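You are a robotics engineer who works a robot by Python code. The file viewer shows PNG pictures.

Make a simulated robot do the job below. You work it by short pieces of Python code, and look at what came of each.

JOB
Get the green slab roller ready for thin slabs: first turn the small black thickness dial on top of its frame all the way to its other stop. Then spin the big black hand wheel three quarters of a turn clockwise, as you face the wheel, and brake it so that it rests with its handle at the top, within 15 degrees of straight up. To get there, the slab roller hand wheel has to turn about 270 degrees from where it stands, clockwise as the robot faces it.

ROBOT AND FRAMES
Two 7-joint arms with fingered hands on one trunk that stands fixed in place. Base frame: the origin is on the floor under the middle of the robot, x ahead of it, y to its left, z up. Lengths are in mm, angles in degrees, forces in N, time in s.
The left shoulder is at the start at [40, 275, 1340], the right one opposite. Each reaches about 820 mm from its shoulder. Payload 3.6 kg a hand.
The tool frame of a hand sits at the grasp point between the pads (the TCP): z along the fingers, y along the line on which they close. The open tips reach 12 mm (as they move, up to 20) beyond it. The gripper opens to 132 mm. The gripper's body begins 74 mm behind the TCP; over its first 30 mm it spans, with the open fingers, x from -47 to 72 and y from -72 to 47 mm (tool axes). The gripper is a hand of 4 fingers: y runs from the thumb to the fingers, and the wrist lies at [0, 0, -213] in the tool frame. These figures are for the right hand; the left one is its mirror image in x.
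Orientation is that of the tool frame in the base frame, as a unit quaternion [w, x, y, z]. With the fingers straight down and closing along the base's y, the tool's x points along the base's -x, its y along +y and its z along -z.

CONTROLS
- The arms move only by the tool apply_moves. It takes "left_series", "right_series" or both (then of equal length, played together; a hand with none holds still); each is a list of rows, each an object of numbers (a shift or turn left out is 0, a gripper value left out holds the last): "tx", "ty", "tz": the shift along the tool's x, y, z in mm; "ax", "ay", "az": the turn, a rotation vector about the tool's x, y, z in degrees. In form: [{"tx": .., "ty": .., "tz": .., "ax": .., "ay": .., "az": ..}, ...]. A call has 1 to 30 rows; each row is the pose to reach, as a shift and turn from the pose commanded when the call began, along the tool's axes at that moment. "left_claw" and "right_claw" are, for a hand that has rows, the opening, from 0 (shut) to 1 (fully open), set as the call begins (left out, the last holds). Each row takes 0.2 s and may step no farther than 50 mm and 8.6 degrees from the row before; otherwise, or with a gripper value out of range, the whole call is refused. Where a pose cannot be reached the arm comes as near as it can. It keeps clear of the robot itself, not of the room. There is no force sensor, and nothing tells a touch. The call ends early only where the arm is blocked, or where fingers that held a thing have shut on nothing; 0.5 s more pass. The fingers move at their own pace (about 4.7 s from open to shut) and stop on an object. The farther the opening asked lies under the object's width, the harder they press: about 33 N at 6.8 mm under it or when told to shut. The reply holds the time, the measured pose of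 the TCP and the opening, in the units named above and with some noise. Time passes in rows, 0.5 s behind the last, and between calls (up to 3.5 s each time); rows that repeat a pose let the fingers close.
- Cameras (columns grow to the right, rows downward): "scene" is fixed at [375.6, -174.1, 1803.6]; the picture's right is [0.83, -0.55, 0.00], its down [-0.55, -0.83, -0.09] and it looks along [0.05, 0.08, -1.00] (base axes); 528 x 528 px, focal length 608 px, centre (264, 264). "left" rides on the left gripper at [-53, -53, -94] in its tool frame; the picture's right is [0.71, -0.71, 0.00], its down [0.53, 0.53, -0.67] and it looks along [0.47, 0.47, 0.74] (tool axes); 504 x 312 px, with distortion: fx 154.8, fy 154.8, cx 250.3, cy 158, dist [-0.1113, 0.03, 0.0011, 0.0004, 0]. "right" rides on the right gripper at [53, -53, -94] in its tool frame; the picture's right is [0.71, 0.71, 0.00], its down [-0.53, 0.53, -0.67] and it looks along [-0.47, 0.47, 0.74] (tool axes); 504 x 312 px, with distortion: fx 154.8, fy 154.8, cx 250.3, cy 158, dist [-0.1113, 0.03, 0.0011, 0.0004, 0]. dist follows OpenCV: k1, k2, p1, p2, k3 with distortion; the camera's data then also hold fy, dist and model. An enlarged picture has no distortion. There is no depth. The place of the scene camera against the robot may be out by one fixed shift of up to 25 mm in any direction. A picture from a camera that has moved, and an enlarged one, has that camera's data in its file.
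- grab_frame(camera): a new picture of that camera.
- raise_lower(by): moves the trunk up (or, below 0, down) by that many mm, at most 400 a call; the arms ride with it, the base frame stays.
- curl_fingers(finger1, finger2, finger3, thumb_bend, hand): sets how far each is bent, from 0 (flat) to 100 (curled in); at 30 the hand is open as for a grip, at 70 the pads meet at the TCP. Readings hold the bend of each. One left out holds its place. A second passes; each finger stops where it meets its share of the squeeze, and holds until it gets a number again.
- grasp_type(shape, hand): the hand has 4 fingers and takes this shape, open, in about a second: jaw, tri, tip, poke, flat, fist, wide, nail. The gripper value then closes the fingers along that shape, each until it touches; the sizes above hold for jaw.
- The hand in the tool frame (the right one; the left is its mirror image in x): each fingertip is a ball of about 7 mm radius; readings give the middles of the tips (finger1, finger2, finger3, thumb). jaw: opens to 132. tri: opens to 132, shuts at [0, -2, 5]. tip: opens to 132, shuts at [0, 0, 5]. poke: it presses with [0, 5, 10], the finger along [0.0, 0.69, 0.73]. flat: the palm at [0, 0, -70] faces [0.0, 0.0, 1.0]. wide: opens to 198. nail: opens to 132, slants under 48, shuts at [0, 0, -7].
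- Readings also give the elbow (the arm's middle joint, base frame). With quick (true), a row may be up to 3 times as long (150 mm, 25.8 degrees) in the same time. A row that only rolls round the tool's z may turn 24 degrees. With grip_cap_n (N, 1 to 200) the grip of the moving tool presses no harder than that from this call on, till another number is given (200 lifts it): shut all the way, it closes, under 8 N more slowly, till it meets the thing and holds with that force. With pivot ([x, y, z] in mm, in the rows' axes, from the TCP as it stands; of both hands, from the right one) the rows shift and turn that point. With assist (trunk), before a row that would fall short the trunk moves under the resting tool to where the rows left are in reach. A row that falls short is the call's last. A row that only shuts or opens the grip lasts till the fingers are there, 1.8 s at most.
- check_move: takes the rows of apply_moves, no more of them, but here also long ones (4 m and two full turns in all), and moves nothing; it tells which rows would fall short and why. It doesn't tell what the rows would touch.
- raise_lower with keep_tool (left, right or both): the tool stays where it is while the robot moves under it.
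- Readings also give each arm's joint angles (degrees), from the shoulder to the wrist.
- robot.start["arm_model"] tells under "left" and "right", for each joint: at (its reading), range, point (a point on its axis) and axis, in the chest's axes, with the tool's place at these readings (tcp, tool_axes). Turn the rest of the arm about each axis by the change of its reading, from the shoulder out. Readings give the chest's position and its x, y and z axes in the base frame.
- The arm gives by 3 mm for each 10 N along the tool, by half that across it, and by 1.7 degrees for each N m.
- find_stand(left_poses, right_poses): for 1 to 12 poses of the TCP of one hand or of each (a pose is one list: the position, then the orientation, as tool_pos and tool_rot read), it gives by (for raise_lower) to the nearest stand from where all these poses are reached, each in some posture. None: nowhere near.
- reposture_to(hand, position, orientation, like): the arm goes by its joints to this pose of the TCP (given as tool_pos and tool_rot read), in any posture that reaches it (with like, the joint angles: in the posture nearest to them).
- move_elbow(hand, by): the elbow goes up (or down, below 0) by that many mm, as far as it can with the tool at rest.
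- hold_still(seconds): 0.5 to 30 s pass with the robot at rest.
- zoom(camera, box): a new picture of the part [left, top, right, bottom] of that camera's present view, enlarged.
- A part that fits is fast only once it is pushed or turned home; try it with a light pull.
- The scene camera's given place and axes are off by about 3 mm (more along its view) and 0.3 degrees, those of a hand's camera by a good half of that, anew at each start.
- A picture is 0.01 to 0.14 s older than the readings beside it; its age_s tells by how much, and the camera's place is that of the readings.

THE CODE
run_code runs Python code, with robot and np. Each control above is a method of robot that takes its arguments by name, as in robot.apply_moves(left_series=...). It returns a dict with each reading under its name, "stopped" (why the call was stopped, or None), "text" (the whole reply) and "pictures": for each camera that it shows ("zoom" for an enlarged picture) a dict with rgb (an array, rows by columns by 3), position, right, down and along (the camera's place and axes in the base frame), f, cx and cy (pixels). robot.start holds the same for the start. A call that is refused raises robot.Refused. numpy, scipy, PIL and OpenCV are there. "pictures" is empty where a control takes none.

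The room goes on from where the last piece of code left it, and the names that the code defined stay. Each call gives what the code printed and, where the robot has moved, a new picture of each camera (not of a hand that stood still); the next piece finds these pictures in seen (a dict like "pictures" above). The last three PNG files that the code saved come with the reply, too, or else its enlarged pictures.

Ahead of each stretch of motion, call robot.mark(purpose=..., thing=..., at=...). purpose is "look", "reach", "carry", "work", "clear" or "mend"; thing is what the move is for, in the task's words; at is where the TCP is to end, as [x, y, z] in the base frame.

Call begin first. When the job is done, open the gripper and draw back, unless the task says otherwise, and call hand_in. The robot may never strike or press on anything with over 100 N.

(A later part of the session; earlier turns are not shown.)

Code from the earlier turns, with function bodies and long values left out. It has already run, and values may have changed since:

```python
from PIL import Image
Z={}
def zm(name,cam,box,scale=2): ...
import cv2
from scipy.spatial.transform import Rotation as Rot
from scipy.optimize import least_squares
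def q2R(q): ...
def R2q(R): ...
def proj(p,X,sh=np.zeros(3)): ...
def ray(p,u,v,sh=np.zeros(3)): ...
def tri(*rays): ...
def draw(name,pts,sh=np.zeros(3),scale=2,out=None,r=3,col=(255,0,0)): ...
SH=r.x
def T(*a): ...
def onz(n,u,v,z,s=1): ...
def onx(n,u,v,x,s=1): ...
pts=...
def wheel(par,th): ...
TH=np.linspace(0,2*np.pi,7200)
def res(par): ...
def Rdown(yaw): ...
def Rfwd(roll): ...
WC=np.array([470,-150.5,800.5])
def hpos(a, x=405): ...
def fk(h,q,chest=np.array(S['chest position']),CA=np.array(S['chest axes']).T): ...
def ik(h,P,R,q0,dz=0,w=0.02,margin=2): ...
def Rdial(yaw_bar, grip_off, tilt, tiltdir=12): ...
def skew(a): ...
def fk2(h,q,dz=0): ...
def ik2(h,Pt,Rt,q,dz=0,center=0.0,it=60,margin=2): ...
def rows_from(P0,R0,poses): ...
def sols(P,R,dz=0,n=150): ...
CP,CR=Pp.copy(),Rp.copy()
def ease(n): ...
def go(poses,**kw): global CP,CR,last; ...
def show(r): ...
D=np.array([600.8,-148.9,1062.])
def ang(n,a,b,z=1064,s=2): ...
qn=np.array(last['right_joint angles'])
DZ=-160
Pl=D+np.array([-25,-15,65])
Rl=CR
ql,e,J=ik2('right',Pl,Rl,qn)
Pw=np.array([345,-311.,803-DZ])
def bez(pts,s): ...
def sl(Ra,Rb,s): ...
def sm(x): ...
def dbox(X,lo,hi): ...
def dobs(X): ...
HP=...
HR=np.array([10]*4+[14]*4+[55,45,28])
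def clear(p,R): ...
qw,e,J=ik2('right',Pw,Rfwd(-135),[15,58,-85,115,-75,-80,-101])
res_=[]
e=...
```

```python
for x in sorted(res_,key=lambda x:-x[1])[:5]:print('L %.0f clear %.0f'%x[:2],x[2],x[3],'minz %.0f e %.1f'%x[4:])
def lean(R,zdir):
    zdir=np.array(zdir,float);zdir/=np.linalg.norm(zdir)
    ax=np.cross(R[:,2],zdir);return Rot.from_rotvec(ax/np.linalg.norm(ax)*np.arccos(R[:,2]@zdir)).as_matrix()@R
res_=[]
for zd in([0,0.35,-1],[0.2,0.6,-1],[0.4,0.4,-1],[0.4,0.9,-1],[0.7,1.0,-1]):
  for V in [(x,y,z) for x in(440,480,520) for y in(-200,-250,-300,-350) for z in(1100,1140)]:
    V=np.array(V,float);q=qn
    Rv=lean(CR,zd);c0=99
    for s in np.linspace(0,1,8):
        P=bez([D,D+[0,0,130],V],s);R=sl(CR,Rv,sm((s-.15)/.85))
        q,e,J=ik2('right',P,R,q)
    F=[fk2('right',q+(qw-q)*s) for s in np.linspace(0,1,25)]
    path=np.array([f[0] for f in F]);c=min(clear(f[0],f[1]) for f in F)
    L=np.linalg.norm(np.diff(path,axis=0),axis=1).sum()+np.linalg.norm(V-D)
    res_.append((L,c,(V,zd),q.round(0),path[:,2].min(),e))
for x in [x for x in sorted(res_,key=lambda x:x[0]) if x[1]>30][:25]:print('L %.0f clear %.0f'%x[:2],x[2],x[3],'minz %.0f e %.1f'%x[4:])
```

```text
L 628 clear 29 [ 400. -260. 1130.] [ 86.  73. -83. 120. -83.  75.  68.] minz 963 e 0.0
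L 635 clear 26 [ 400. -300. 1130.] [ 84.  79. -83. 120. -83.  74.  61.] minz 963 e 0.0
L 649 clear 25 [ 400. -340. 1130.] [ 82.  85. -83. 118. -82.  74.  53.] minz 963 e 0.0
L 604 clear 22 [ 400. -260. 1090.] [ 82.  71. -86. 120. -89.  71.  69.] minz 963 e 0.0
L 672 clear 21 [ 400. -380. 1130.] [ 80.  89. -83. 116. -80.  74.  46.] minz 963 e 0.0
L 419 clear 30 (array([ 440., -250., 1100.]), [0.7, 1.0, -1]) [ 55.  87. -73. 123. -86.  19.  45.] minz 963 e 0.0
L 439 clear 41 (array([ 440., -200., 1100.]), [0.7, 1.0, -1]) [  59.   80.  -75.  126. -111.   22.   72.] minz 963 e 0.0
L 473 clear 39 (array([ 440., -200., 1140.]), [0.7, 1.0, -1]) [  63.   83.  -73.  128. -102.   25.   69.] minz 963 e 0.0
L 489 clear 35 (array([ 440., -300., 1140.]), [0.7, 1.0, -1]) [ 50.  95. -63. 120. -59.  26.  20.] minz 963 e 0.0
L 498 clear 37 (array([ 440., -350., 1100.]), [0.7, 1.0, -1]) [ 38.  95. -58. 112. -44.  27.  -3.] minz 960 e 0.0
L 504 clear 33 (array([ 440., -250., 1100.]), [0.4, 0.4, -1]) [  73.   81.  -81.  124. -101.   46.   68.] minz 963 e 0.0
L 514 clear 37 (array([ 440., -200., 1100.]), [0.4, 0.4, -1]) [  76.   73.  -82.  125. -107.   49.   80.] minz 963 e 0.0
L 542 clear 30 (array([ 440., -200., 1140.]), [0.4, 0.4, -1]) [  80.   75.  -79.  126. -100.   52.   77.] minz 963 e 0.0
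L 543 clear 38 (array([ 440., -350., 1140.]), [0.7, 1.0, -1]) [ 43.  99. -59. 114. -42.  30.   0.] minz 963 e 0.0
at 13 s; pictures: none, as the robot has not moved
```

```python
V=np.array([425,-240,1110.]);Rv=lean(CR,[0.55,0.75,-1])
poses=[(bez([D,D+[0,0,130],V],s),sl(CR,Rv,float(np.clip((s-.15)/.85,0,1))**1.3)) for s in ease(16)]
q=qn
for P,R in poses:
    q,e,J=ik2('right',P,R,q);print(P.round(0),q.round(0),round(clear(P,R)))
F=[fk2('right',q+(qw-q)*s) for s in np.linspace(0,1,25)]
cl=min(clear(f[0],f[1]) for f in F);print('then',cl)
ck=robot.check_move(right_series=rows_from(CP,CR,poses));print(ck['text'])
if cl>30 and ck['text'].startswith('every'):
    robot.mark(purpose='clear',thing='small black thickness dial',at=[float(v) for v in V])
    r=go([(CP,CR)]*3+poses,right_claw=0.45)
    zm('s_dial2','scene',[360,168,448,256],1)
```

```text
[ 601. -149. 1064.] [ 86.  28. -84.  51. -82.  76.  42.] 10
[ 601. -149. 1072.] [ 86.  29. -84.  51. -82.  77.  42.] 15
[ 600. -150. 1082.] [ 87.  30. -84.  52. -81.  78.  43.] 20
[ 597. -151. 1096.] [ 88.  31. -84.  54. -81.  79.  44.] 26
[ 592. -153. 1109.] [ 89.  34. -83.  59. -81.  78.  46.] 36
[ 584. -158. 1122.] [ 89.  39. -82.  66. -81.  76.  48.] 47
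[ 572. -164. 1132.] [ 88.  44. -81.  75. -81.  73.  51.] 57
[ 557. -172. 1139.] [ 86.  51. -79.  84. -82.  69.  54.] 66
[ 538. -181. 1142.] [ 84.  57. -78.  93. -84.  64.  57.] 65
[ 517. -192. 1140.] [ 81.  63. -77. 102. -86.  58.  59.] 61
[ 494. -204. 1136.] [ 77.  70. -76. 110. -88.  51.  61.] 57
[ 473. -215. 1129.] [ 73.  75. -76. 117. -91.  45.  62.] 60
[ 453. -225. 1122.] [ 69.  80. -76. 122. -94.  39.  62.] 67
[ 438. -233. 1116.] [ 66.  84. -76. 125. -96.  34.  62.] 75
[ 428. -238. 1112.] [ 64.  86. -76. 127. -97.  30.  62.] 76
[ 425. -240. 1110.] [ 63.  87. -76. 128. -98.  29.  62.] 77
then 37.48078677181201
every row is in reach
right fingertips at the last pose, as now bent (base frame): [[427.0, -249.0, 1099.0], [416.0, -236.0, 1103.0], [426.0, -230.0, 1112.0], [441.0, -240.0, 1112.0]]
stopped None t 18.4
right_tool_pos [423.6, -240.0, 1111.0]
right_tool_rot [0.36, -0.634, 0.681, 0.069]
right_finger_gap 59.5
right_shape jaw
right_bend [52.0, 52.0, 52.0, 52.0]
right_fingertips [[35.9, -0.4, 5.8], [0.1, 37.2, 5.1], [-36.2, 0.5, 3.9], [0.1, -37.3, 4.8]]
right_joint angles [61.5, 87.3, -74.3, 128.5, -97.8, 29.7, 61.9]
right_elbow [156.6, -569.4, 1356.7]
chest position [1.3, 0.3, 1315.1]
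err [-1.4  0.   1. ] [ 0.13  0.05 -0.07]
s_dial2 {'position': array([ 375.6, -174.1, 1803.6]), 'right': array([ 0.8333, -0.5529,  0.    ]), 'down': array([-0.5504, -0.8295, -0.0949]), 'along': array([ 0.0525,  0.0791, -0.9955]), 'f': 3648.6, 'cx': -576.0, 'cy': 576.0, 'age_s': 0.042, 'rgb': (528, 528, 3)}
at 18 s; pictures: scene, right, s_dial2.png
```

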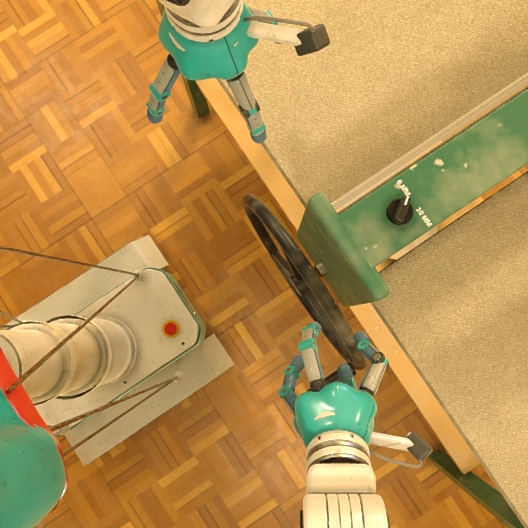

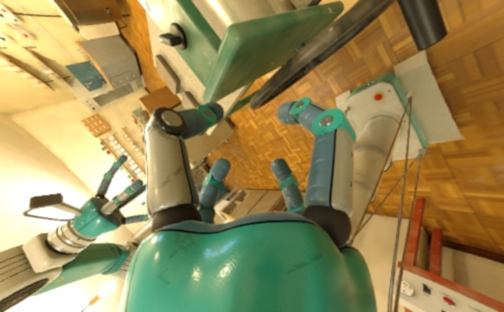

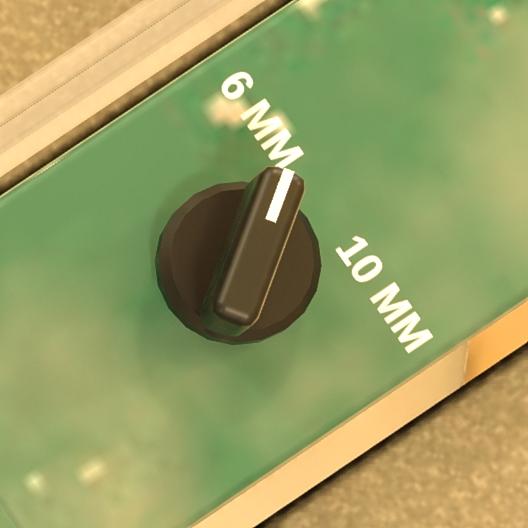

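```python
from scipy import ndimage as ndi
def topview(n,c,z,half=24,res=20):
    p=Z[n];g=(np.arange(2*half*res)/res-half)
    X,Y=np.meshgrid(c[0]+g,c[1]-g)
    uv=proj(p,np.stack([X,Y,np.full_like(X,z)],-1),SH if n.startswith('s_') else np.zeros(3)).astype(np.float32)
    return cv2.remap(p['rgb'],uv[...,0]-.5,uv[...,1]-.5,cv2.INTER_CUBIC),X,Y
ims=[]
for n in('s_dial','s_dial2'):
    im,X,Y=topview(n,(601,-149),1064,res=15)
    m=(im.min(-1)>170)&(np.hypot(X-601,Y+149)<17.5)
    lab,k=ndi.label(m);i=1+np.argmax(ndi.sum(m,lab,range(1,k+1)));m=lab==i
    pts_=np.stack([X[m],Y[m]],1);cc=pts_.mean(0);w,v=np.linalg.eigh(np.cov(pts_.T));d=v[:,1]*np.sign(v[0,1])
    print(n,cc,np.degrees(np.arctan2(d[1],d[0])),np.sqrt(12*w))
    im=im.copy()
    for a in(-45,-35,35,45):
        cv2.line(im,(int(360-350*np.cos(np.radians(a))),int(360+350*np.sin(np.radians(a)))),(int(360+350*np.cos(np.radians(a))),int(360-350*np.sin(np.radians(a)))),(255,0,0) if abs(a)==35 else (0,0,255),1)
    ims.append(im)
Image.fromarray(np.hstack(ims)).save('dialtop.png')
```

```text
s_dial [ 610.36555228 -155.28189849] -34.69989098558708 [ 2.25165954 11.40787751]
s_dial2 [ 610.32394951 -142.95267739] 35.27106675312174 [ 2.25522796 11.39578865]
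at 18 s; pictures: dialtop.png
```

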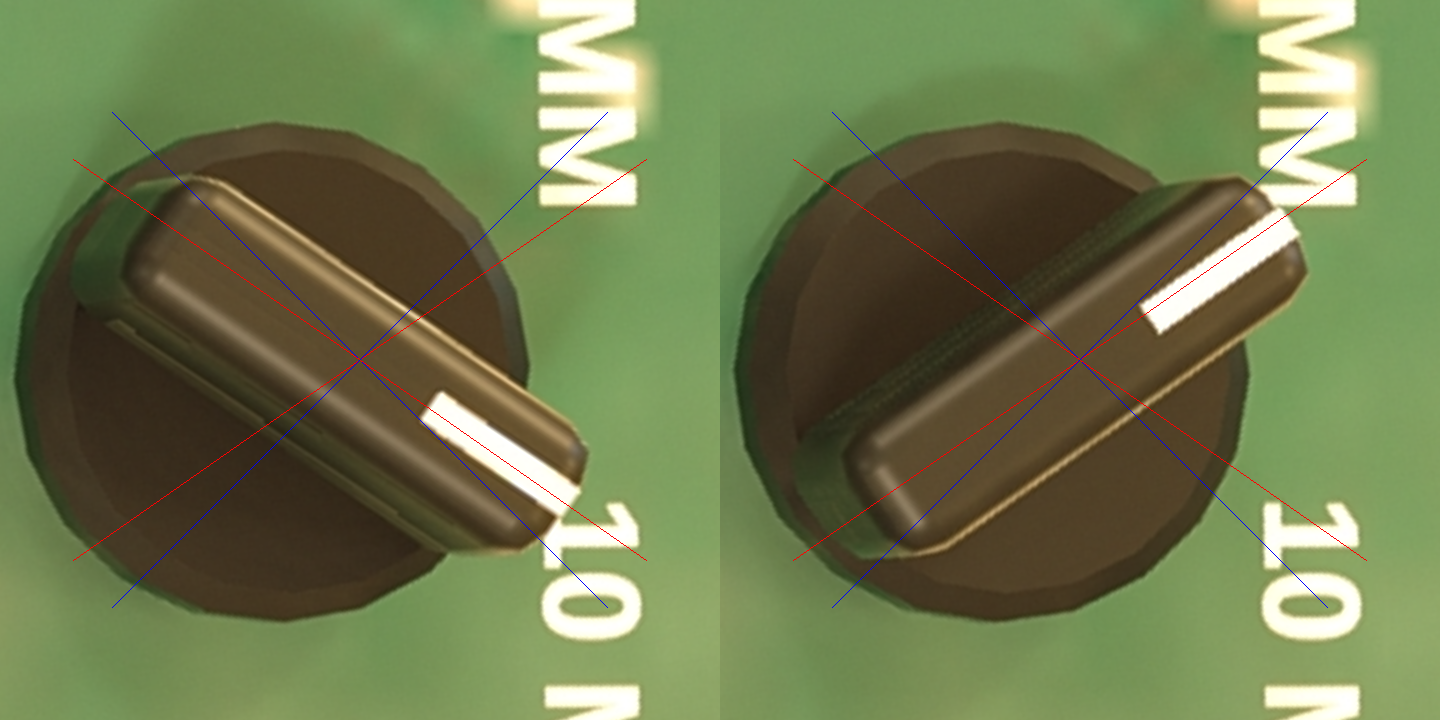

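```python
zm('r_h','right',[385,0,465,60])
qn=np.array(last['right_joint angles'])
for seed in([15,58,-85,115,-75,-80,-101],[25,60,-97,115,-70,-88,-101]):
    qw,e,J=ik2('right',Pw,Rfwd(-135),seed);print(qw.round(0))
    for s in np.linspace(0,1,9):
        p,R,J,A=fk2('right',qn+(qw-qn)*s);print('  ',p.round(0),R[:,2].round(2),round(clear(p,R)))
```

```text
r_h {'position': array([ 438.2, -343.3, 1170.4]), 'right': array([-0.6009, -0.4432, -0.6652]), 'down': array([-0.7831,  0.1596,  0.6011]), 'along': array([-0.1602,  0.8821, -0.4429]), 'f': 700.0, 'cx': -612.8, 'cy': 796.6, 'age_s': 0.04, 'rgb': (313, 504, 3)}
[  13.   59.  -85.  115.  -75.  -82. -102.]
   [ 422. -241. 1112.] [ 0.4   0.55 -0.73] 80
   [ 417. -209. 1096.] [ 0.4   0.7  -0.59] 68
   [ 415. -189. 1085.] [ 0.45  0.78 -0.43] 59
   [ 415. -181. 1075.] [ 0.53  0.8  -0.27] 52
   [ 416. -188. 1062.] [ 0.65  0.75 -0.13] 49
   [ 414. -207. 1044.] [ 0.77  0.63 -0.04] 42
   [ 403. -236. 1021.] [0.89 0.46 0.02] 40
   [ 382. -272.  992.] [0.97 0.24 0.02] 62
   [ 345. -311.  963.] [ 1. -0. -0.] 97
[  23.   59.  -97.  115.  -71.  -90. -100.]
   [ 422. -241. 1112.] [ 0.4   0.55 -0.73] 80
   [ 417. -207. 1097.] [ 0.4   0.7  -0.59] 68
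   [ 415. -186. 1086.] [ 0.45  0.79 -0.42] 59
   [ 416. -179. 1076.] [ 0.54  0.8  -0.26] 51
   [ 418. -187. 1063.] [ 0.66  0.74 -0.13] 47
   [ 416. -207. 1044.] [ 0.78  0.62 -0.04] 40
   [ 405. -237. 1019.] [0.9  0.44 0.01] 39
   [ 382. -273.  991.] [0.97 0.23 0.02] 62
   [ 345. -311.  963.] [ 1. -0. -0.] 97
at 18 s; pictures: r_h.png
```

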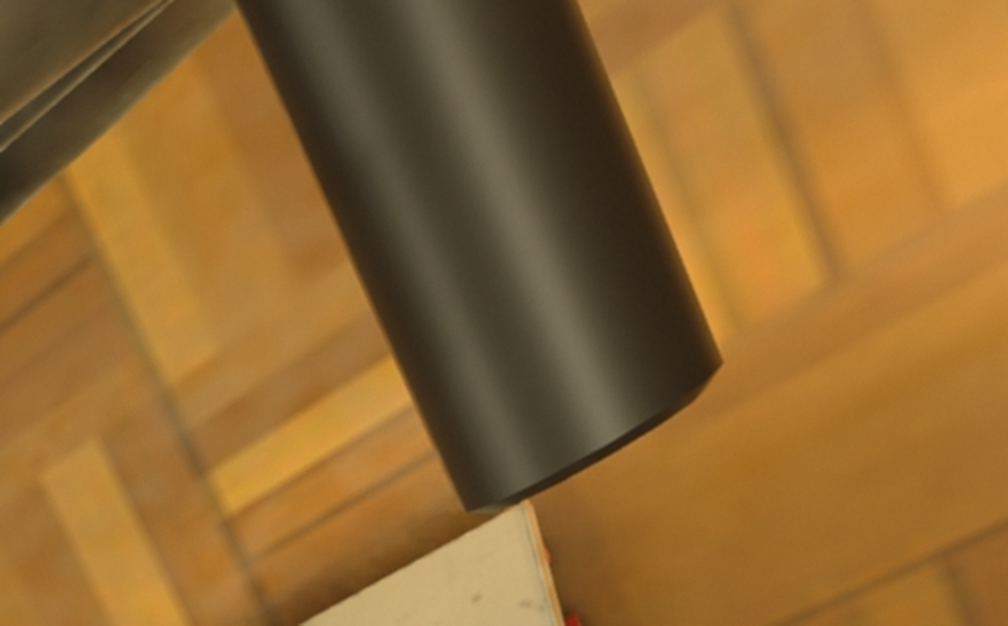

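```python
Ht,e=T(('s_r',794,195,2),('r_wheel',428,62,2),('r_h',597,440,2));print('handle tip',Ht,e)
qw,e,J=ik2('right',Pw,Rfwd(-135),[15,58,-85,115,-75,-80,-101])
assert Ht[0]>370
robot.mark(purpose='reach',thing='handle of the big black hand wheel',at=[418,-311,803])
r=robot.reposture_to(hand='right',position=[float(v) for v in Pw],orientation=R2q(Rfwd(-135)),like=[float(v) for v in qw])
CP,CR=Pw.copy(),Rfwd(-135);show(r)
if r['stopped'] is None and np.linalg.norm(np.array(r['right_tool_pos'])-Pw)<5:
    r=robot.raise_lower(by=DZ);last=r
    CP=CP+[0,0,DZ];show(r);print(r['left_tool_pos'],r['chest axes'])
    zm('r_h2','right',[170,70,330,170])
```

```text
handle tip [ 377.1 -310.6  805.9] [1.53, 1.19, 2.59]
stopped None t 22.3
right_tool_pos [344.2, -311.4, 963.2]
right_tool_rot [-0.269, 0.654, -0.271, 0.653]
right_finger_gap 59.5
right_shape jaw
right_bend [52.0, 52.0, 52.0, 52.0]
right_fingertips [[35.9, -0.4, 5.8], [0.1, 37.2, 5.1], [-36.2, 0.5, 3.9], [0.1, -37.3, 4.8]]
right_joint angles [10.6, 59.7, -82.0, 116.1, -76.1, -80.0, -103.1]
right_elbow [70.8, -535.8, 1139.7]
chest position [1.2, 0.3, 1314.7]
err [-0.8 -0.4  0.2] [-0.1   0.14 -0.12]
stopped None t 24.8
right_tool_pos [344.2, -310.4, 804.5]
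right_tool_rot [-0.271, 0.653, -0.271, 0.653]
right_finger_gap 59.5
right_shape jaw
right_bend [52.0, 52.0, 52.0, 52.0]
right_fingertips [[35.9, -0.4, 5.8], [0.1, 37.2, 5.1], [-36.2, 0.5, 3.9], [0.1, -37.3, 4.8]]
right_joint angles [-10.5, 52.4, -53.7, 116.1, -85.8, -59.9, -106.6]
right_elbow [-15.9, -513.3, 947.1]
chest position [5.3, -0.1, 1153.2]
err [-0.8  0.6  1.5] [ 0.08 -0.    0.  ]
[479.6, 58.9, 1060.3] [[0.9996, 0.0001, -0.027], [-0.0001, 1.0, 0.0], [0.027, 0.0, 0.9996]]
r_h2 {'position': array([ 250.7, -310. ,  881.3]), 'right': array([ 0.0008, -1.    , -0.0003]), 'down': array([-0.6692, -0.0003, -0.7432]), 'along': array([ 0.7432,  0.0008, -0.6692]), 'f': 454.8, 'cx': 253.2, 'cy': 276.4, 'age_s': 0.039, 'rgb': (313, 504, 3)}
at 25 s; pictures: scene, right, left, r_h2.png
```

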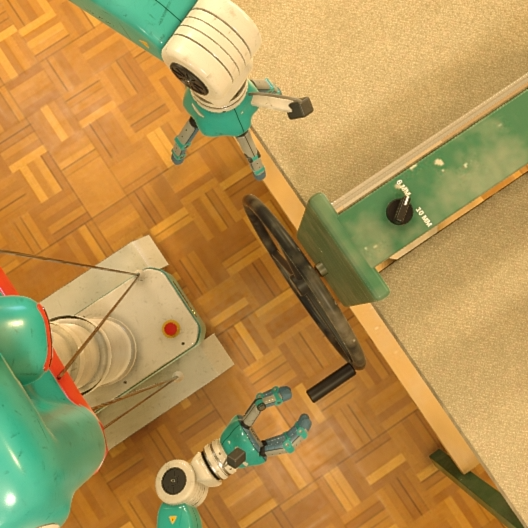

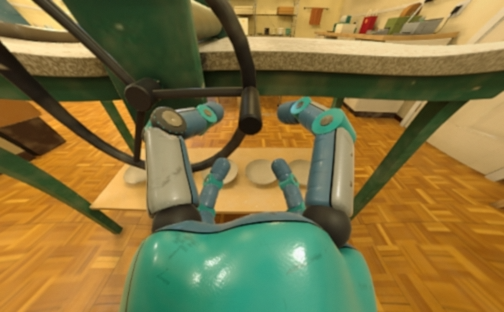

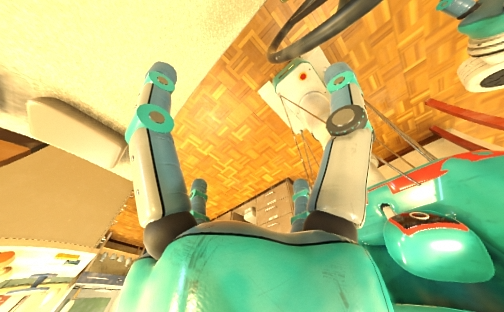

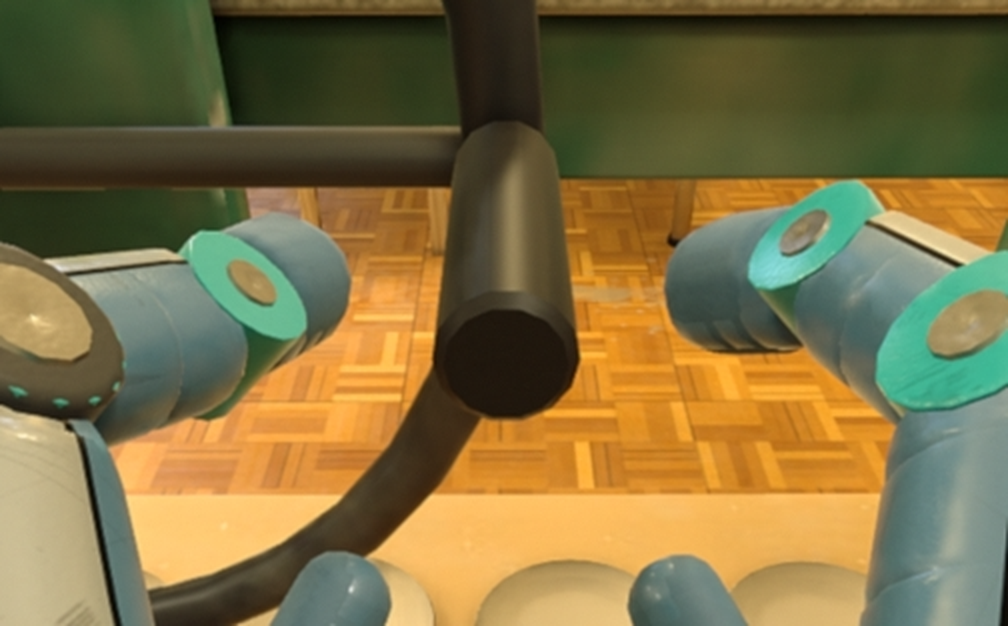

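```python
print('tip',T(('s_r',792,196,2),('r_h',597,442,2),('r_h2',507,362,2)))
print('tip on x',onx('r_h2',507,362,376,2))
print('base',T(('s_wheel',325,433,1),('r_h2',505,163,2)))
zm('r_hub','right',[95,60,195,125])
zm('r_all','right',[0,0,290,180])
```

```text
tip (array([ 377.2, -310. ,  808.1]), [1.93, 1.94, 0.28])
tip on x [ 376.         -309.97117019  808.50801555]
base (array([ 457.8, -309.8,  810.8]), [0.33, 0.33])
r_hub {'position': array([ 250.7, -310. ,  881.3]), 'right': array([ 0.0008, -1.    , -0.0003]), 'down': array([-0.6692, -0.0003, -0.7432]), 'along': array([ 0.7432,  0.0008, -0.6692]), 'f': 634.9, 'cx': 723.9, 'cy': 450.5, 'age_s': 0.039, 'rgb': (313, 504, 3)}
r_all {'position': array([ 250.7, -310. ,  881.3]), 'right': array([ 0.0008, -1.    , -0.0003]), 'down': array([-0.6692, -0.0003, -0.7432]), 'along': array([ 0.7432,  0.0008, -0.6692]), 'f': 241.7, 'cx': 426.5, 'cy': 276.5, 'age_s': 0.039, 'rgb': (313, 504, 3)}
at 25 s; pictures: r_hub.png, r_all.png
```

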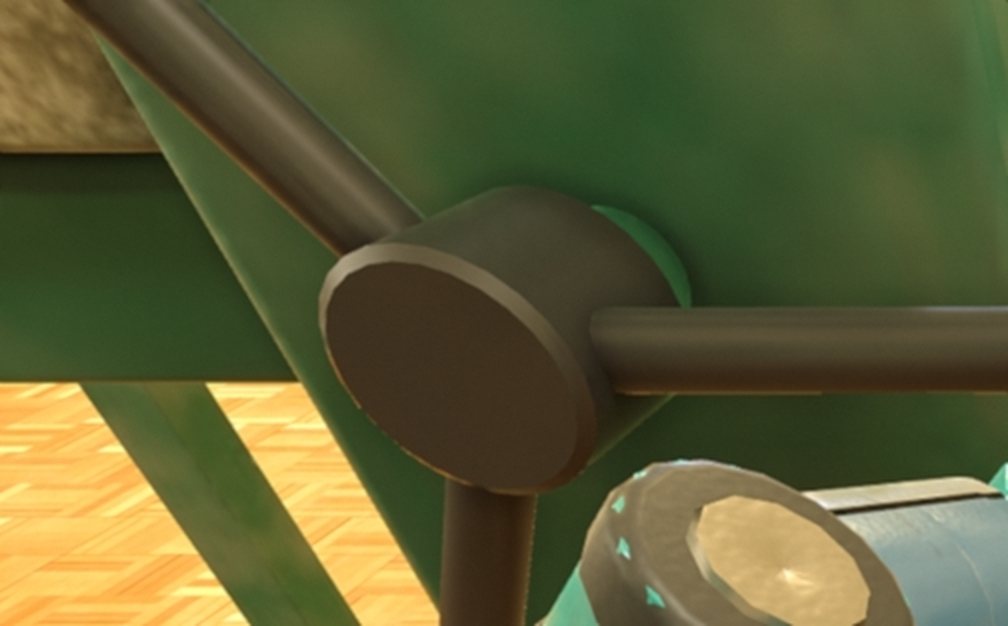

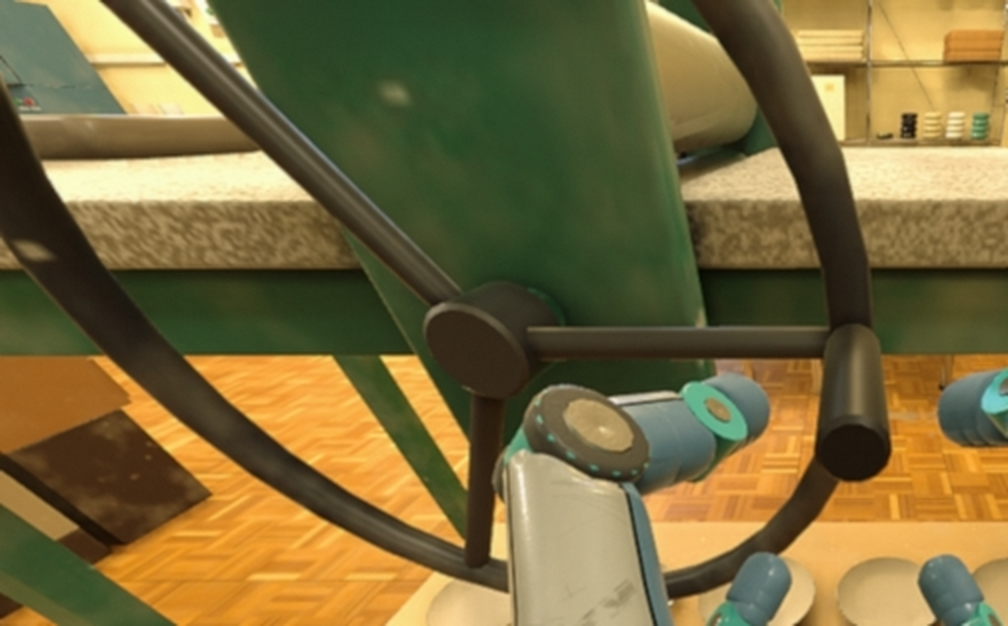

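```python
print('hub',T(('s_wheel',198,243,1),('r_hub',452,376,2)),T(('s_wheel',198,243,1),('r_hub',452,376,2),('r_wheel',540,343,2)))
print(onx('r_hub',452,376,455,2),onx('r_hub',620,351,470,2),onx('r_hub',1000,349,470,2),onx('r_h2',440,156,470,2))
pts['r_all']=[(740,5),(790,90),(820,170),(845,270),(812,490),(760,548),(690,580),(470,568),(400,543),(300,480),(200,405),(110,320),(40,230)]
def res(par):
    W=wheel(par,TH);out=[]
    for n,l in pts.items():
        for u,v in l:
            o,d=ray(Z[n],u/2,v/2,SH if n.startswith('s_') else np.zeros(3))
            out.append(np.linalg.norm(np.cross(W-o,d),axis=1).min()*(3 if n=='r_all' else 1))
    return np.array(out)
r_=least_squares(res,[470,-150,808,160,0],x_scale=[1,1,1,1,.01]);print(r_.x,r_.fun.round(1))
WC=np.array([470,-150.,809.]);WR=160.
def prof(n,k):
    v=np.ones(n);ramp=np.sin((np.arange(k)+.5)/k*np.pi/2)
    v[:k]=ramp;v[-k:]=ramp[::-1];return np.cumsum(v)/v.sum()
A=270*prof(30,6);print(np.diff(A).round(1))
ck=robot.check_move(right_series=rows_from(CP,CR,[(hpos(a,418),Rfwd(-135+a)) for a in range(0,271,10)]+[(hpos(270,340),Rfwd(135))]));print(ck['text'])
ck=robot.check_move(right_series=rows_from(CP,CR,[(hpos(a,418),Rfwd(-135+a*.75)) for a in range(0,271,10)]+[(hpos(270,340),Rfwd(-135+270*.75))]));print(ck['text'])
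```

```text
hub (array([ 458.2, -150.1,  807.6]), [0.07, 0.07]) (array([ 456.7, -151.1,  807. ]), [1.93, 1.15, 2.56])
[ 455.         -152.62557095  808.80299872] [ 470.         -171.34262907  807.58044091] [ 470.         -234.99621728  807.9019359 ] [ 470.         -294.33648095  808.21182023]
[ 468.60311526 -151.57480131  809.00972194  157.8035072    -0.00325572] [0.9 1.  0.6 0.5 0.1 0.3 1.1 1.1 1.3 0.2 3.4 5.2 5.7 4.3 3.4 1.9 0.  1.3 1.6 0.8 0.1 0.9 3.4 4.6 3.8 3.5 0.6 2.7 2.2 0.7 2.3 2.3 5.1 4.4 0.6 3.  0.2 1.  3.6
 1.  2.7 2.4 6.4 3.7 2.8 0.8 3.1]
[ 4.   6.4  8.3  9.7 10.4 10.5 10.5 10.5 10.5 10.5 10.5 10.5 10.5 10.5 10.5 10.5 10.5 10.5 10.5 10.5 10.5 10.5 10.5 10.4  9.7  8.3  6.4  4.   1.4]
right hand would fall short: row 20, 21, 22, 23, 24, 25, 26, 27, 28, 29 (row 20: joint 6, 7 at its end (1 is at the shoulder); short by 8.0 mm and 94.0 degrees; the last pose is in reach with the trunk moved by 50.0 mm; with assist the robot looks for a place from which the rows are in reach)
right fingertips at the last pose, as now bent (base frame): [[345.0, -125.0, 994.0], [345.0, -176.0, 995.0], [345.0, -175.0, 943.0], [345.0, -124.0, 943.0]]
right hand would fall short: row 26, 27, 28, 29 (row 26: joint 6, 7 at its end (1 is at the shoulder); short by 10.0 mm and 126.0 degrees; the last pose is in reach with the trunk moved by 50.0 mm; with assist the robot looks for a place from which the rows are in reach)
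right fingertips at the last pose, as now bent (base frame): [[345.0, -117.0, 955.0], [345.0, -136.0, 1003.0], [345.0, -183.0, 983.0], [345.0, -164.0, 935.0]]
at 25 s; pictures: scene
```

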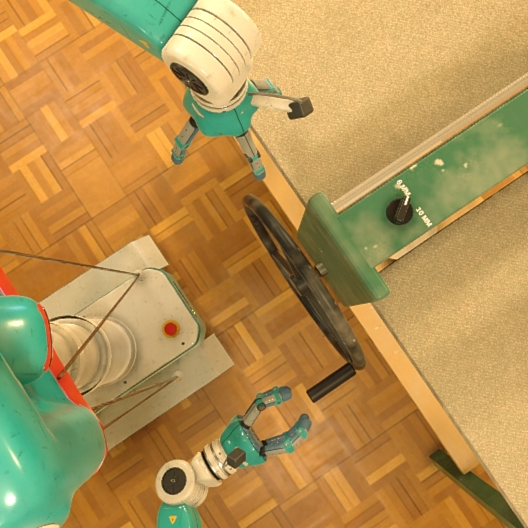

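```python
WC=np.array([470,-150.7,808.5]);WR=159.5
def crank_rows(P0,R0,Ps,rolls):
    rows=[]
    for P,a in zip(Ps,rolls):
        t=R0.T@(P-P0);rows.append(dict(tx=float(t[0]),ty=float(t[1]),tz=float(t[2]),az=float(a)))
    return rows
AA=list(range(0,271,10))
for k in(1,.75,0):
  for x in(418,):
    print(k,x,robot.check_move(right_series=crank_rows(CP,CR,[hpos(a,x) for a in AA]+[hpos(270,370),hpos(270,335)],[a*k for a in AA]+[270*k]*2))['text'])
```

```text
1 418 right hand would fall short: row 29, 30 (row 29: the arm would meet the robot's body; short by 10.0 mm and 0.0 degrees; the last pose is in reach with the trunk moved by 50.0 mm; with assist the robot looks for a place from which the rows are in reach)
right fingertips at the last pose, as now bent (base frame): [[340.0, -125.0, 993.0], [340.0, -177.0, 994.0], [340.0, -176.0, 943.0], [340.0, -125.0, 942.0]]
0.75 418 right hand would fall short: row 29, 30 (row 29: the arm would meet the robot's body; short by 11.0 mm and 0.0 degrees; the last pose is in reach with the trunk moved by 50.0 mm; with assist the robot looks for a place from which the rows are in reach)
right fingertips at the last pose, as now bent (base frame): [[340.0, -117.0, 954.0], [340.0, -137.0, 1002.0], [340.0, -184.0, 982.0], [340.0, -165.0, 934.0]]
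0 418 right hand would fall short: row 30 (row 30: the arm would meet the robot's body; short by 34.0 mm and 0.0 degrees; the last pose is in reach with the trunk moved by 50.0 mm; with assist the robot looks for a place from which the rows are in reach)
right fingertips at the last pose, as now bent (base frame): [[340.0, -176.0, 993.0], [340.0, -177.0, 942.0], [340.0, -125.0, 943.0], [340.0, -125.0, 994.0]]
at 25 s; pictures: scene
```

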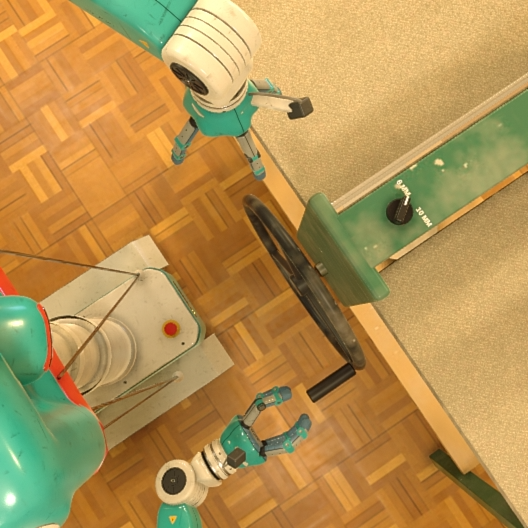

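```python
def rows_unwrapped(P0,R0,poses):
    rows=[];prev=np.zeros(3)
    for P,R in poses:
        t=R0.T@(np.asarray(P)-P0);a=np.degrees(Rot.from_matrix(R0.T@R).as_rotvec());n=np.linalg.norm(a)
        if n>1e-6:
            b=a*(1-360/n)
            if np.linalg.norm(b-prev)<np.linalg.norm(a-prev):a=b
        prev=a
        rows.append(dict(tx=float(t[0]),ty=float(t[1]),tz=float(t[2]),ax=float(a[0]),ay=float(a[1]),az=float(a[2])))
    return rows
Rz=lambda y:Rot.from_euler('z',y,degrees=True).as_matrix()
GX=422
base=[(hpos(a,GX),Rfwd(-135+a)) for a in range(0,271,15)]
for yaw,dy in((20,-15),(30,-30),(15,-70)):
    w=[(hpos(270,GX)+np.array([-95*s,dy*s*s,0]),Rz(yaw*s)@Rfwd(135)) for s in np.linspace(0,1,9)[1:]]
    print(yaw,dy,robot.check_move(right_series=rows_unwrapped(CP,CR,base+w))['text'])
```

```text
20 -15 right hand would fall short: row 24, 25, 26, 27 (row 24: the arm would meet the robot's body; short by 9.0 mm and 2.0 degrees; the last pose is in reach with the trunk moved by 50.0 mm; with assist the robot looks for a place from which the rows are in reach)
right fingertips at the last pose, as now bent (base frame): [[323.0, -140.0, 993.0], [341.0, -189.0, 994.0], [340.0, -188.0, 943.0], [323.0, -139.0, 942.0]]
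30 -30 right hand would fall short: row 24, 25, 26, 27 (row 24: joint 4 at its end (1 is at the shoulder); short by 4.0 mm and 1.0 degrees; the last pose is in reach with the trunk moved by 50.0 mm; with assist the robot looks for a place from which the rows are in reach)
right fingertips at the last pose, as now bent (base frame): [[319.0, -156.0, 993.0], [344.0, -201.0, 994.0], [344.0, -200.0, 943.0], [318.0, -156.0, 942.0]]
15 -70 right hand would fall short: row 24, 25, 26, 27 (row 24: joint 4 at its end (1 is at the shoulder); short by 6.0 mm and 1.0 degrees; the last pose is in reach with the trunk moved by 50.0 mm; with assist the robot looks for a place from which the rows are in reach)
right fingertips at the last pose, as now bent (base frame): [[325.0, -195.0, 993.0], [339.0, -245.0, 994.0], [338.0, -244.0, 943.0], [325.0, -194.0, 942.0]]
at 25 s; pictures: scene
```

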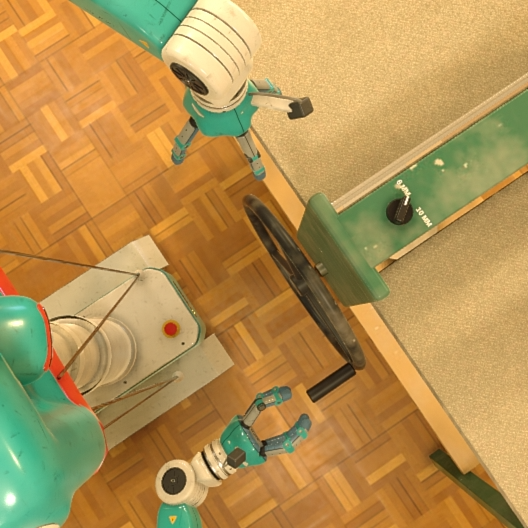

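```python
Ry=lambda y:Rot.from_euler('y',y,degrees=True).as_matrix()
for yaw,pit,dx,dy,dz in((15,-15,-95,-10,-10),(20,-20,-100,-15,-15),(10,-10,-90,-60,-30),(0,0,-80,-130,-50)):
    w=[(hpos(270,GX)+np.array([dx*s,dy*s*s,dz*s*s]),Rz(yaw*s)@Ry(pit*s)@Rfwd(135)) for s in np.linspace(0,1,9)[1:]]
    print(yaw,pit,dy,robot.check_move(right_series=rows_unwrapped(CP,CR,base+w))['text'])
```

```text
15 -15 -10 every row is in reach
right fingertips at the last pose, as now bent (base frame): [[319.0, -137.0, 984.0], [332.0, -186.0, 985.0], [345.0, -182.0, 935.0], [331.0, -132.0, 934.0]]
20 -20 -15 every row is in reach
right fingertips at the last pose, as now bent (base frame): [[310.0, -143.0, 979.0], [327.0, -192.0, 979.0], [343.0, -185.0, 931.0], [326.0, -136.0, 930.0]]
10 -10 -60 every row is in reach
right fingertips at the last pose, as now bent (base frame): [[328.0, -186.0, 964.0], [337.0, -236.0, 965.0], [346.0, -234.0, 914.0], [337.0, -183.0, 913.0]]
0 0 -130 every row is in reach
right fingertips at the last pose, as now bent (base frame): [[347.0, -255.0, 943.0], [347.0, -307.0, 944.0], [347.0, -306.0, 893.0], [347.0, -255.0, 892.0]]
at 25 s; pictures: scene
```

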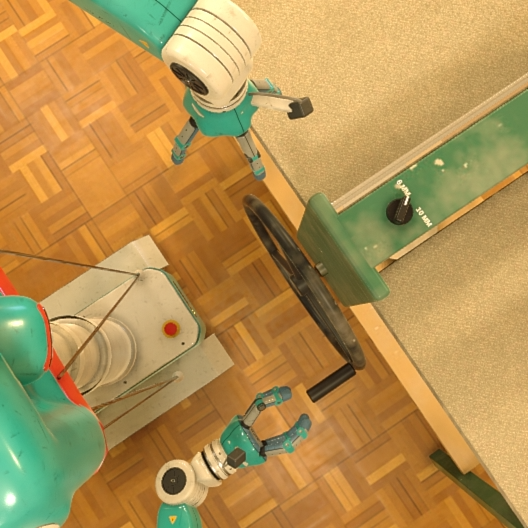

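```python
G=hpos(0,GX);print(G)
CP=CP+np.array([0,0.3,0.8])
robot.mark(purpose='reach',thing='handle of the big black hand wheel',at=[float(v) for v in G])
r=go([(bez([CP,[375,G[1],G[2]],G],s),CR) for s in ease(5)],right_claw=0,grip_cap_n=25)
```

```text
[ 422.  -310.2  808.5]
stopped None t 26.2
right_tool_pos [420.4, -308.4, 808.4]
right_tool_rot [-0.271, 0.654, -0.272, 0.652]
right_finger_gap 23.5
right_shape jaw
right_bend [62.0, 61.0, 62.0, 63.0]
right_fingertips [[19.1, -0.3, 5.1], [-0.1, 21.0, 6.2], [-18.8, -0.2, 5.7], [-0.5, -18.1, 4.9]]
right_joint angles [-1.3, 49.0, -49.9, 110.5, -76.9, -53.7, -109.9]
right_elbow [31.9, -502.9, 934.3]
chest position [5.5, -0.2, 1153.1]
err [-1.6  1.8 -0.1] [ 0.15  0.18 -0.01]
at 26 s; pictures: scene, right
```

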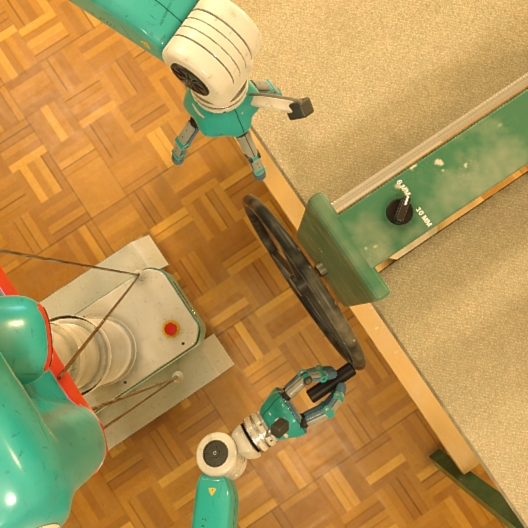

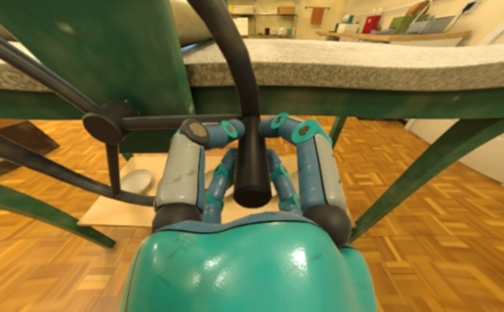

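```python
zm('r_h3','right',[170,100,330,215])
zm('s_h3','scene',[270,330,380,440],1)
```

```text
r_h3 {'position': array([ 326.2, -308.4,  885.9]), 'right': array([ 0.0001, -1.    , -0.0024]), 'down': array([-0.6707,  0.0017, -0.7418]), 'along': array([ 0.7418,  0.0017, -0.6707]), 'f': 402.2, 'cx': 253.0, 'cy': 158.0, 'age_s': 0.039, 'rgb': (313, 504, 3)}
s_h3 {'position': array([ 375.6, -174.1, 1803.6]), 'right': array([ 0.8333, -0.5529,  0.    ]), 'down': array([-0.5504, -0.8295, -0.0949]), 'along': array([ 0.0525,  0.0791, -0.9955]), 'f': 2918.9, 'cx': -28.8, 'cy': -316.8, 'age_s': 0.041, 'rgb': (528, 528, 3)}
at 26 s; pictures: r_h3.png, s_h3.png
```

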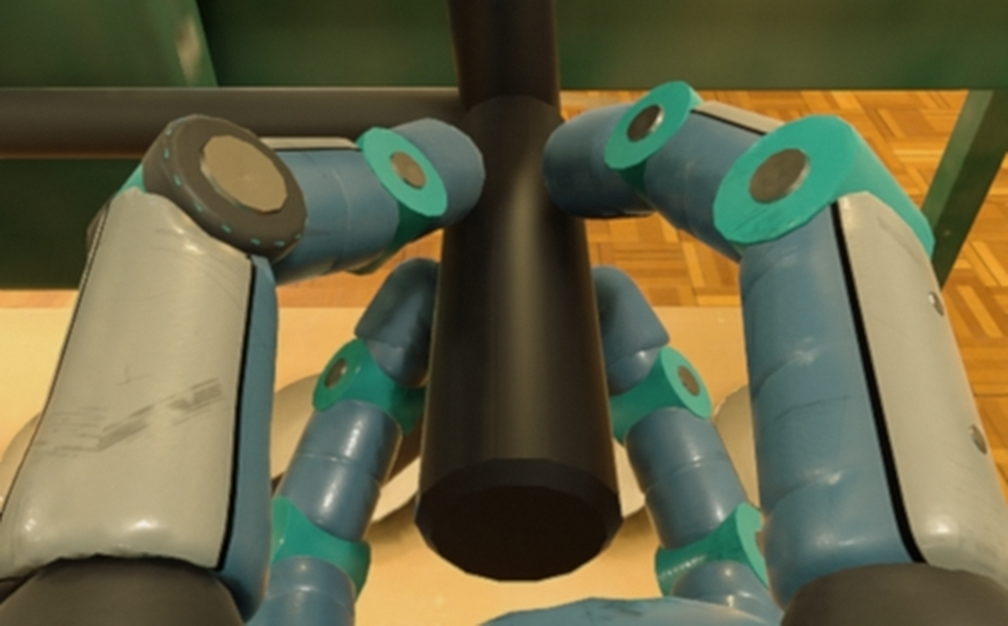

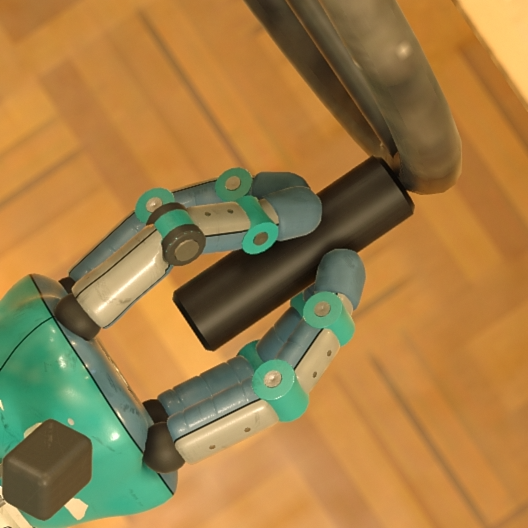

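```python
CP=np.array([GX,-309.4,808.7])
A=270*prof(30,6)
rows=crank_rows(CP,CR,[hpos(a,GX) for a in A],A)
ck=robot.check_move(right_series=rows);print(ck['text'])
assert ck['text'].startswith('every')
robot.mark(purpose='work',thing='big black hand wheel',at=[float(v) for v in hpos(270,GX)])
try:
    r=robot.apply_moves(right_series=rows);last=r
    CP,CR=hpos(270,GX),Rfwd(135);show(r)
except robot.Refused as ex:
    print('refused',ex)
```

```text
every row is in reach
right fingertips at the last pose, as now bent (base frame): [[427.0, -140.0, 978.0], [427.0, -167.0, 982.0], [428.0, -165.0, 954.0], [427.0, -142.0, 957.0]]
refused row 5 steps farther than a row can; nothing moved
at 26 s; pictures: scene
```

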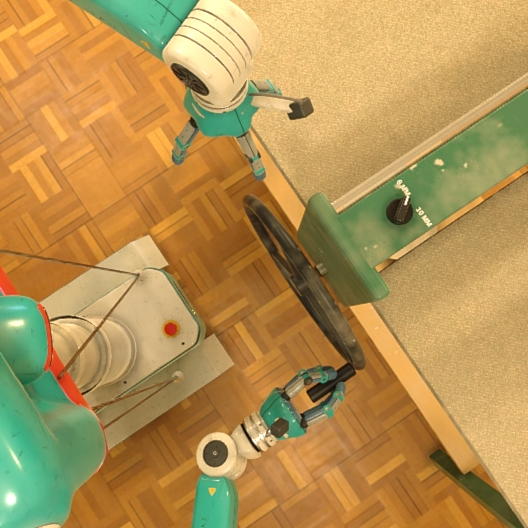

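```python
K=0.8
rows=crank_rows(CP,CR,[hpos(a,GX) for a in A],A*K)
ck=robot.check_move(right_series=rows);print(ck['text'])
assert ck['text'].startswith('every')
robot.mark(purpose='work',thing='big black hand wheel',at=[float(v) for v in hpos(270,GX)])
r=robot.apply_moves(right_series=rows);last=r
CP,CR=hpos(270,GX),Rfwd(-135+270*K);show(r)
```

```text
every row is in reach
right fingertips at the last pose, as now bent (base frame): [[427.0, -136.0, 965.0], [427.0, -148.0, 988.0], [428.0, -171.0, 970.0], [427.0, -154.0, 953.0]]
stopped None t 33.0
right_tool_pos [422.3, -149.0, 962.6]
right_tool_rot [0.531, 0.459, 0.547, 0.456]
right_finger_gap 17.8
right_shape jaw
right_bend [61.0, 65.0, 72.0, 67.0]
right_fingertips [[21.4, 0.2, 5.4], [-0.7, 17.6, 4.1], [-6.9, -0.3, 0.9], [-0.3, -8.5, 3.2]]
right_joint angles [-5.7, 10.4, -39.2, 133.1, -53.3, -49.6, 37.0]
right_elbow [6.1, -321.8, 843.8]
chest position [8.1, 0.5, 1152.4]
err [ 0.3  1.7 -5.4] [-0.35  1.14  0.66]
at 33 s; pictures: scene, right
```

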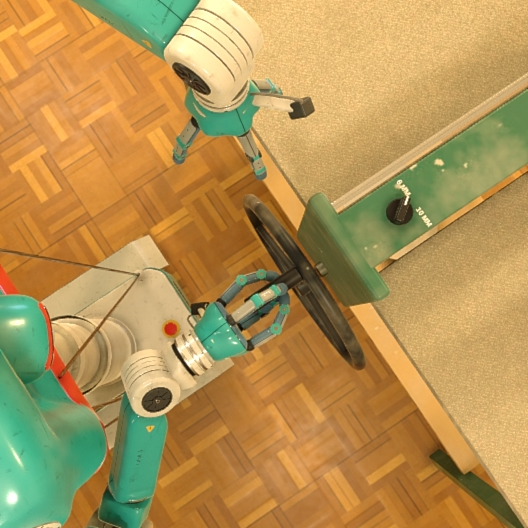

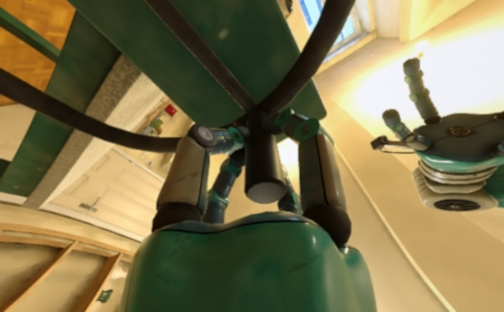

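```python
zm('r_h4','right',[150,40,370,215])
zm('s_h4','scene',[200,230,340,370])
zm('l_h4','left',[260,0,460,110])
```

```text
r_h4 {'position': array([ 327.3, -104.9,  905.3]), 'right': array([0.0019, 0.8134, 0.5817]), 'down': array([-0.6519, -0.4402,  0.6175]), 'along': array([ 0.7583, -0.3803,  0.5294]), 'f': 251.3, 'cx': 234.0, 'cy': 213.1, 'age_s': 0.038, 'rgb': (313, 504, 3)}
s_h4 {'position': array([ 375.6, -174.1, 1803.6]), 'right': array([ 0.8333, -0.5529,  0.    ]), 'down': array([-0.5504, -0.8295, -0.0949]), 'along': array([ 0.0525,  0.0791, -0.9955]), 'f': 2293.4, 'cx': 241.4, 'cy': 128.2, 'age_s': 0.04, 'rgb': (528, 528, 3)}
l_h4 {'position': array([ 535.9,    5.2, 1152.4]), 'right': array([-0.7067, -0.7075,  0.0012]), 'down': array([-0.5247,  0.5253,  0.6699]), 'along': array([-0.4746,  0.4728, -0.7424]), 'f': 351.8, 'cx': -22.4, 'cy': 412.5, 'age_s': 0.043, 'rgb': (313, 504, 3)}
at 33 s; pictures: r_h4.png, s_h4.png, l_h4.png
```

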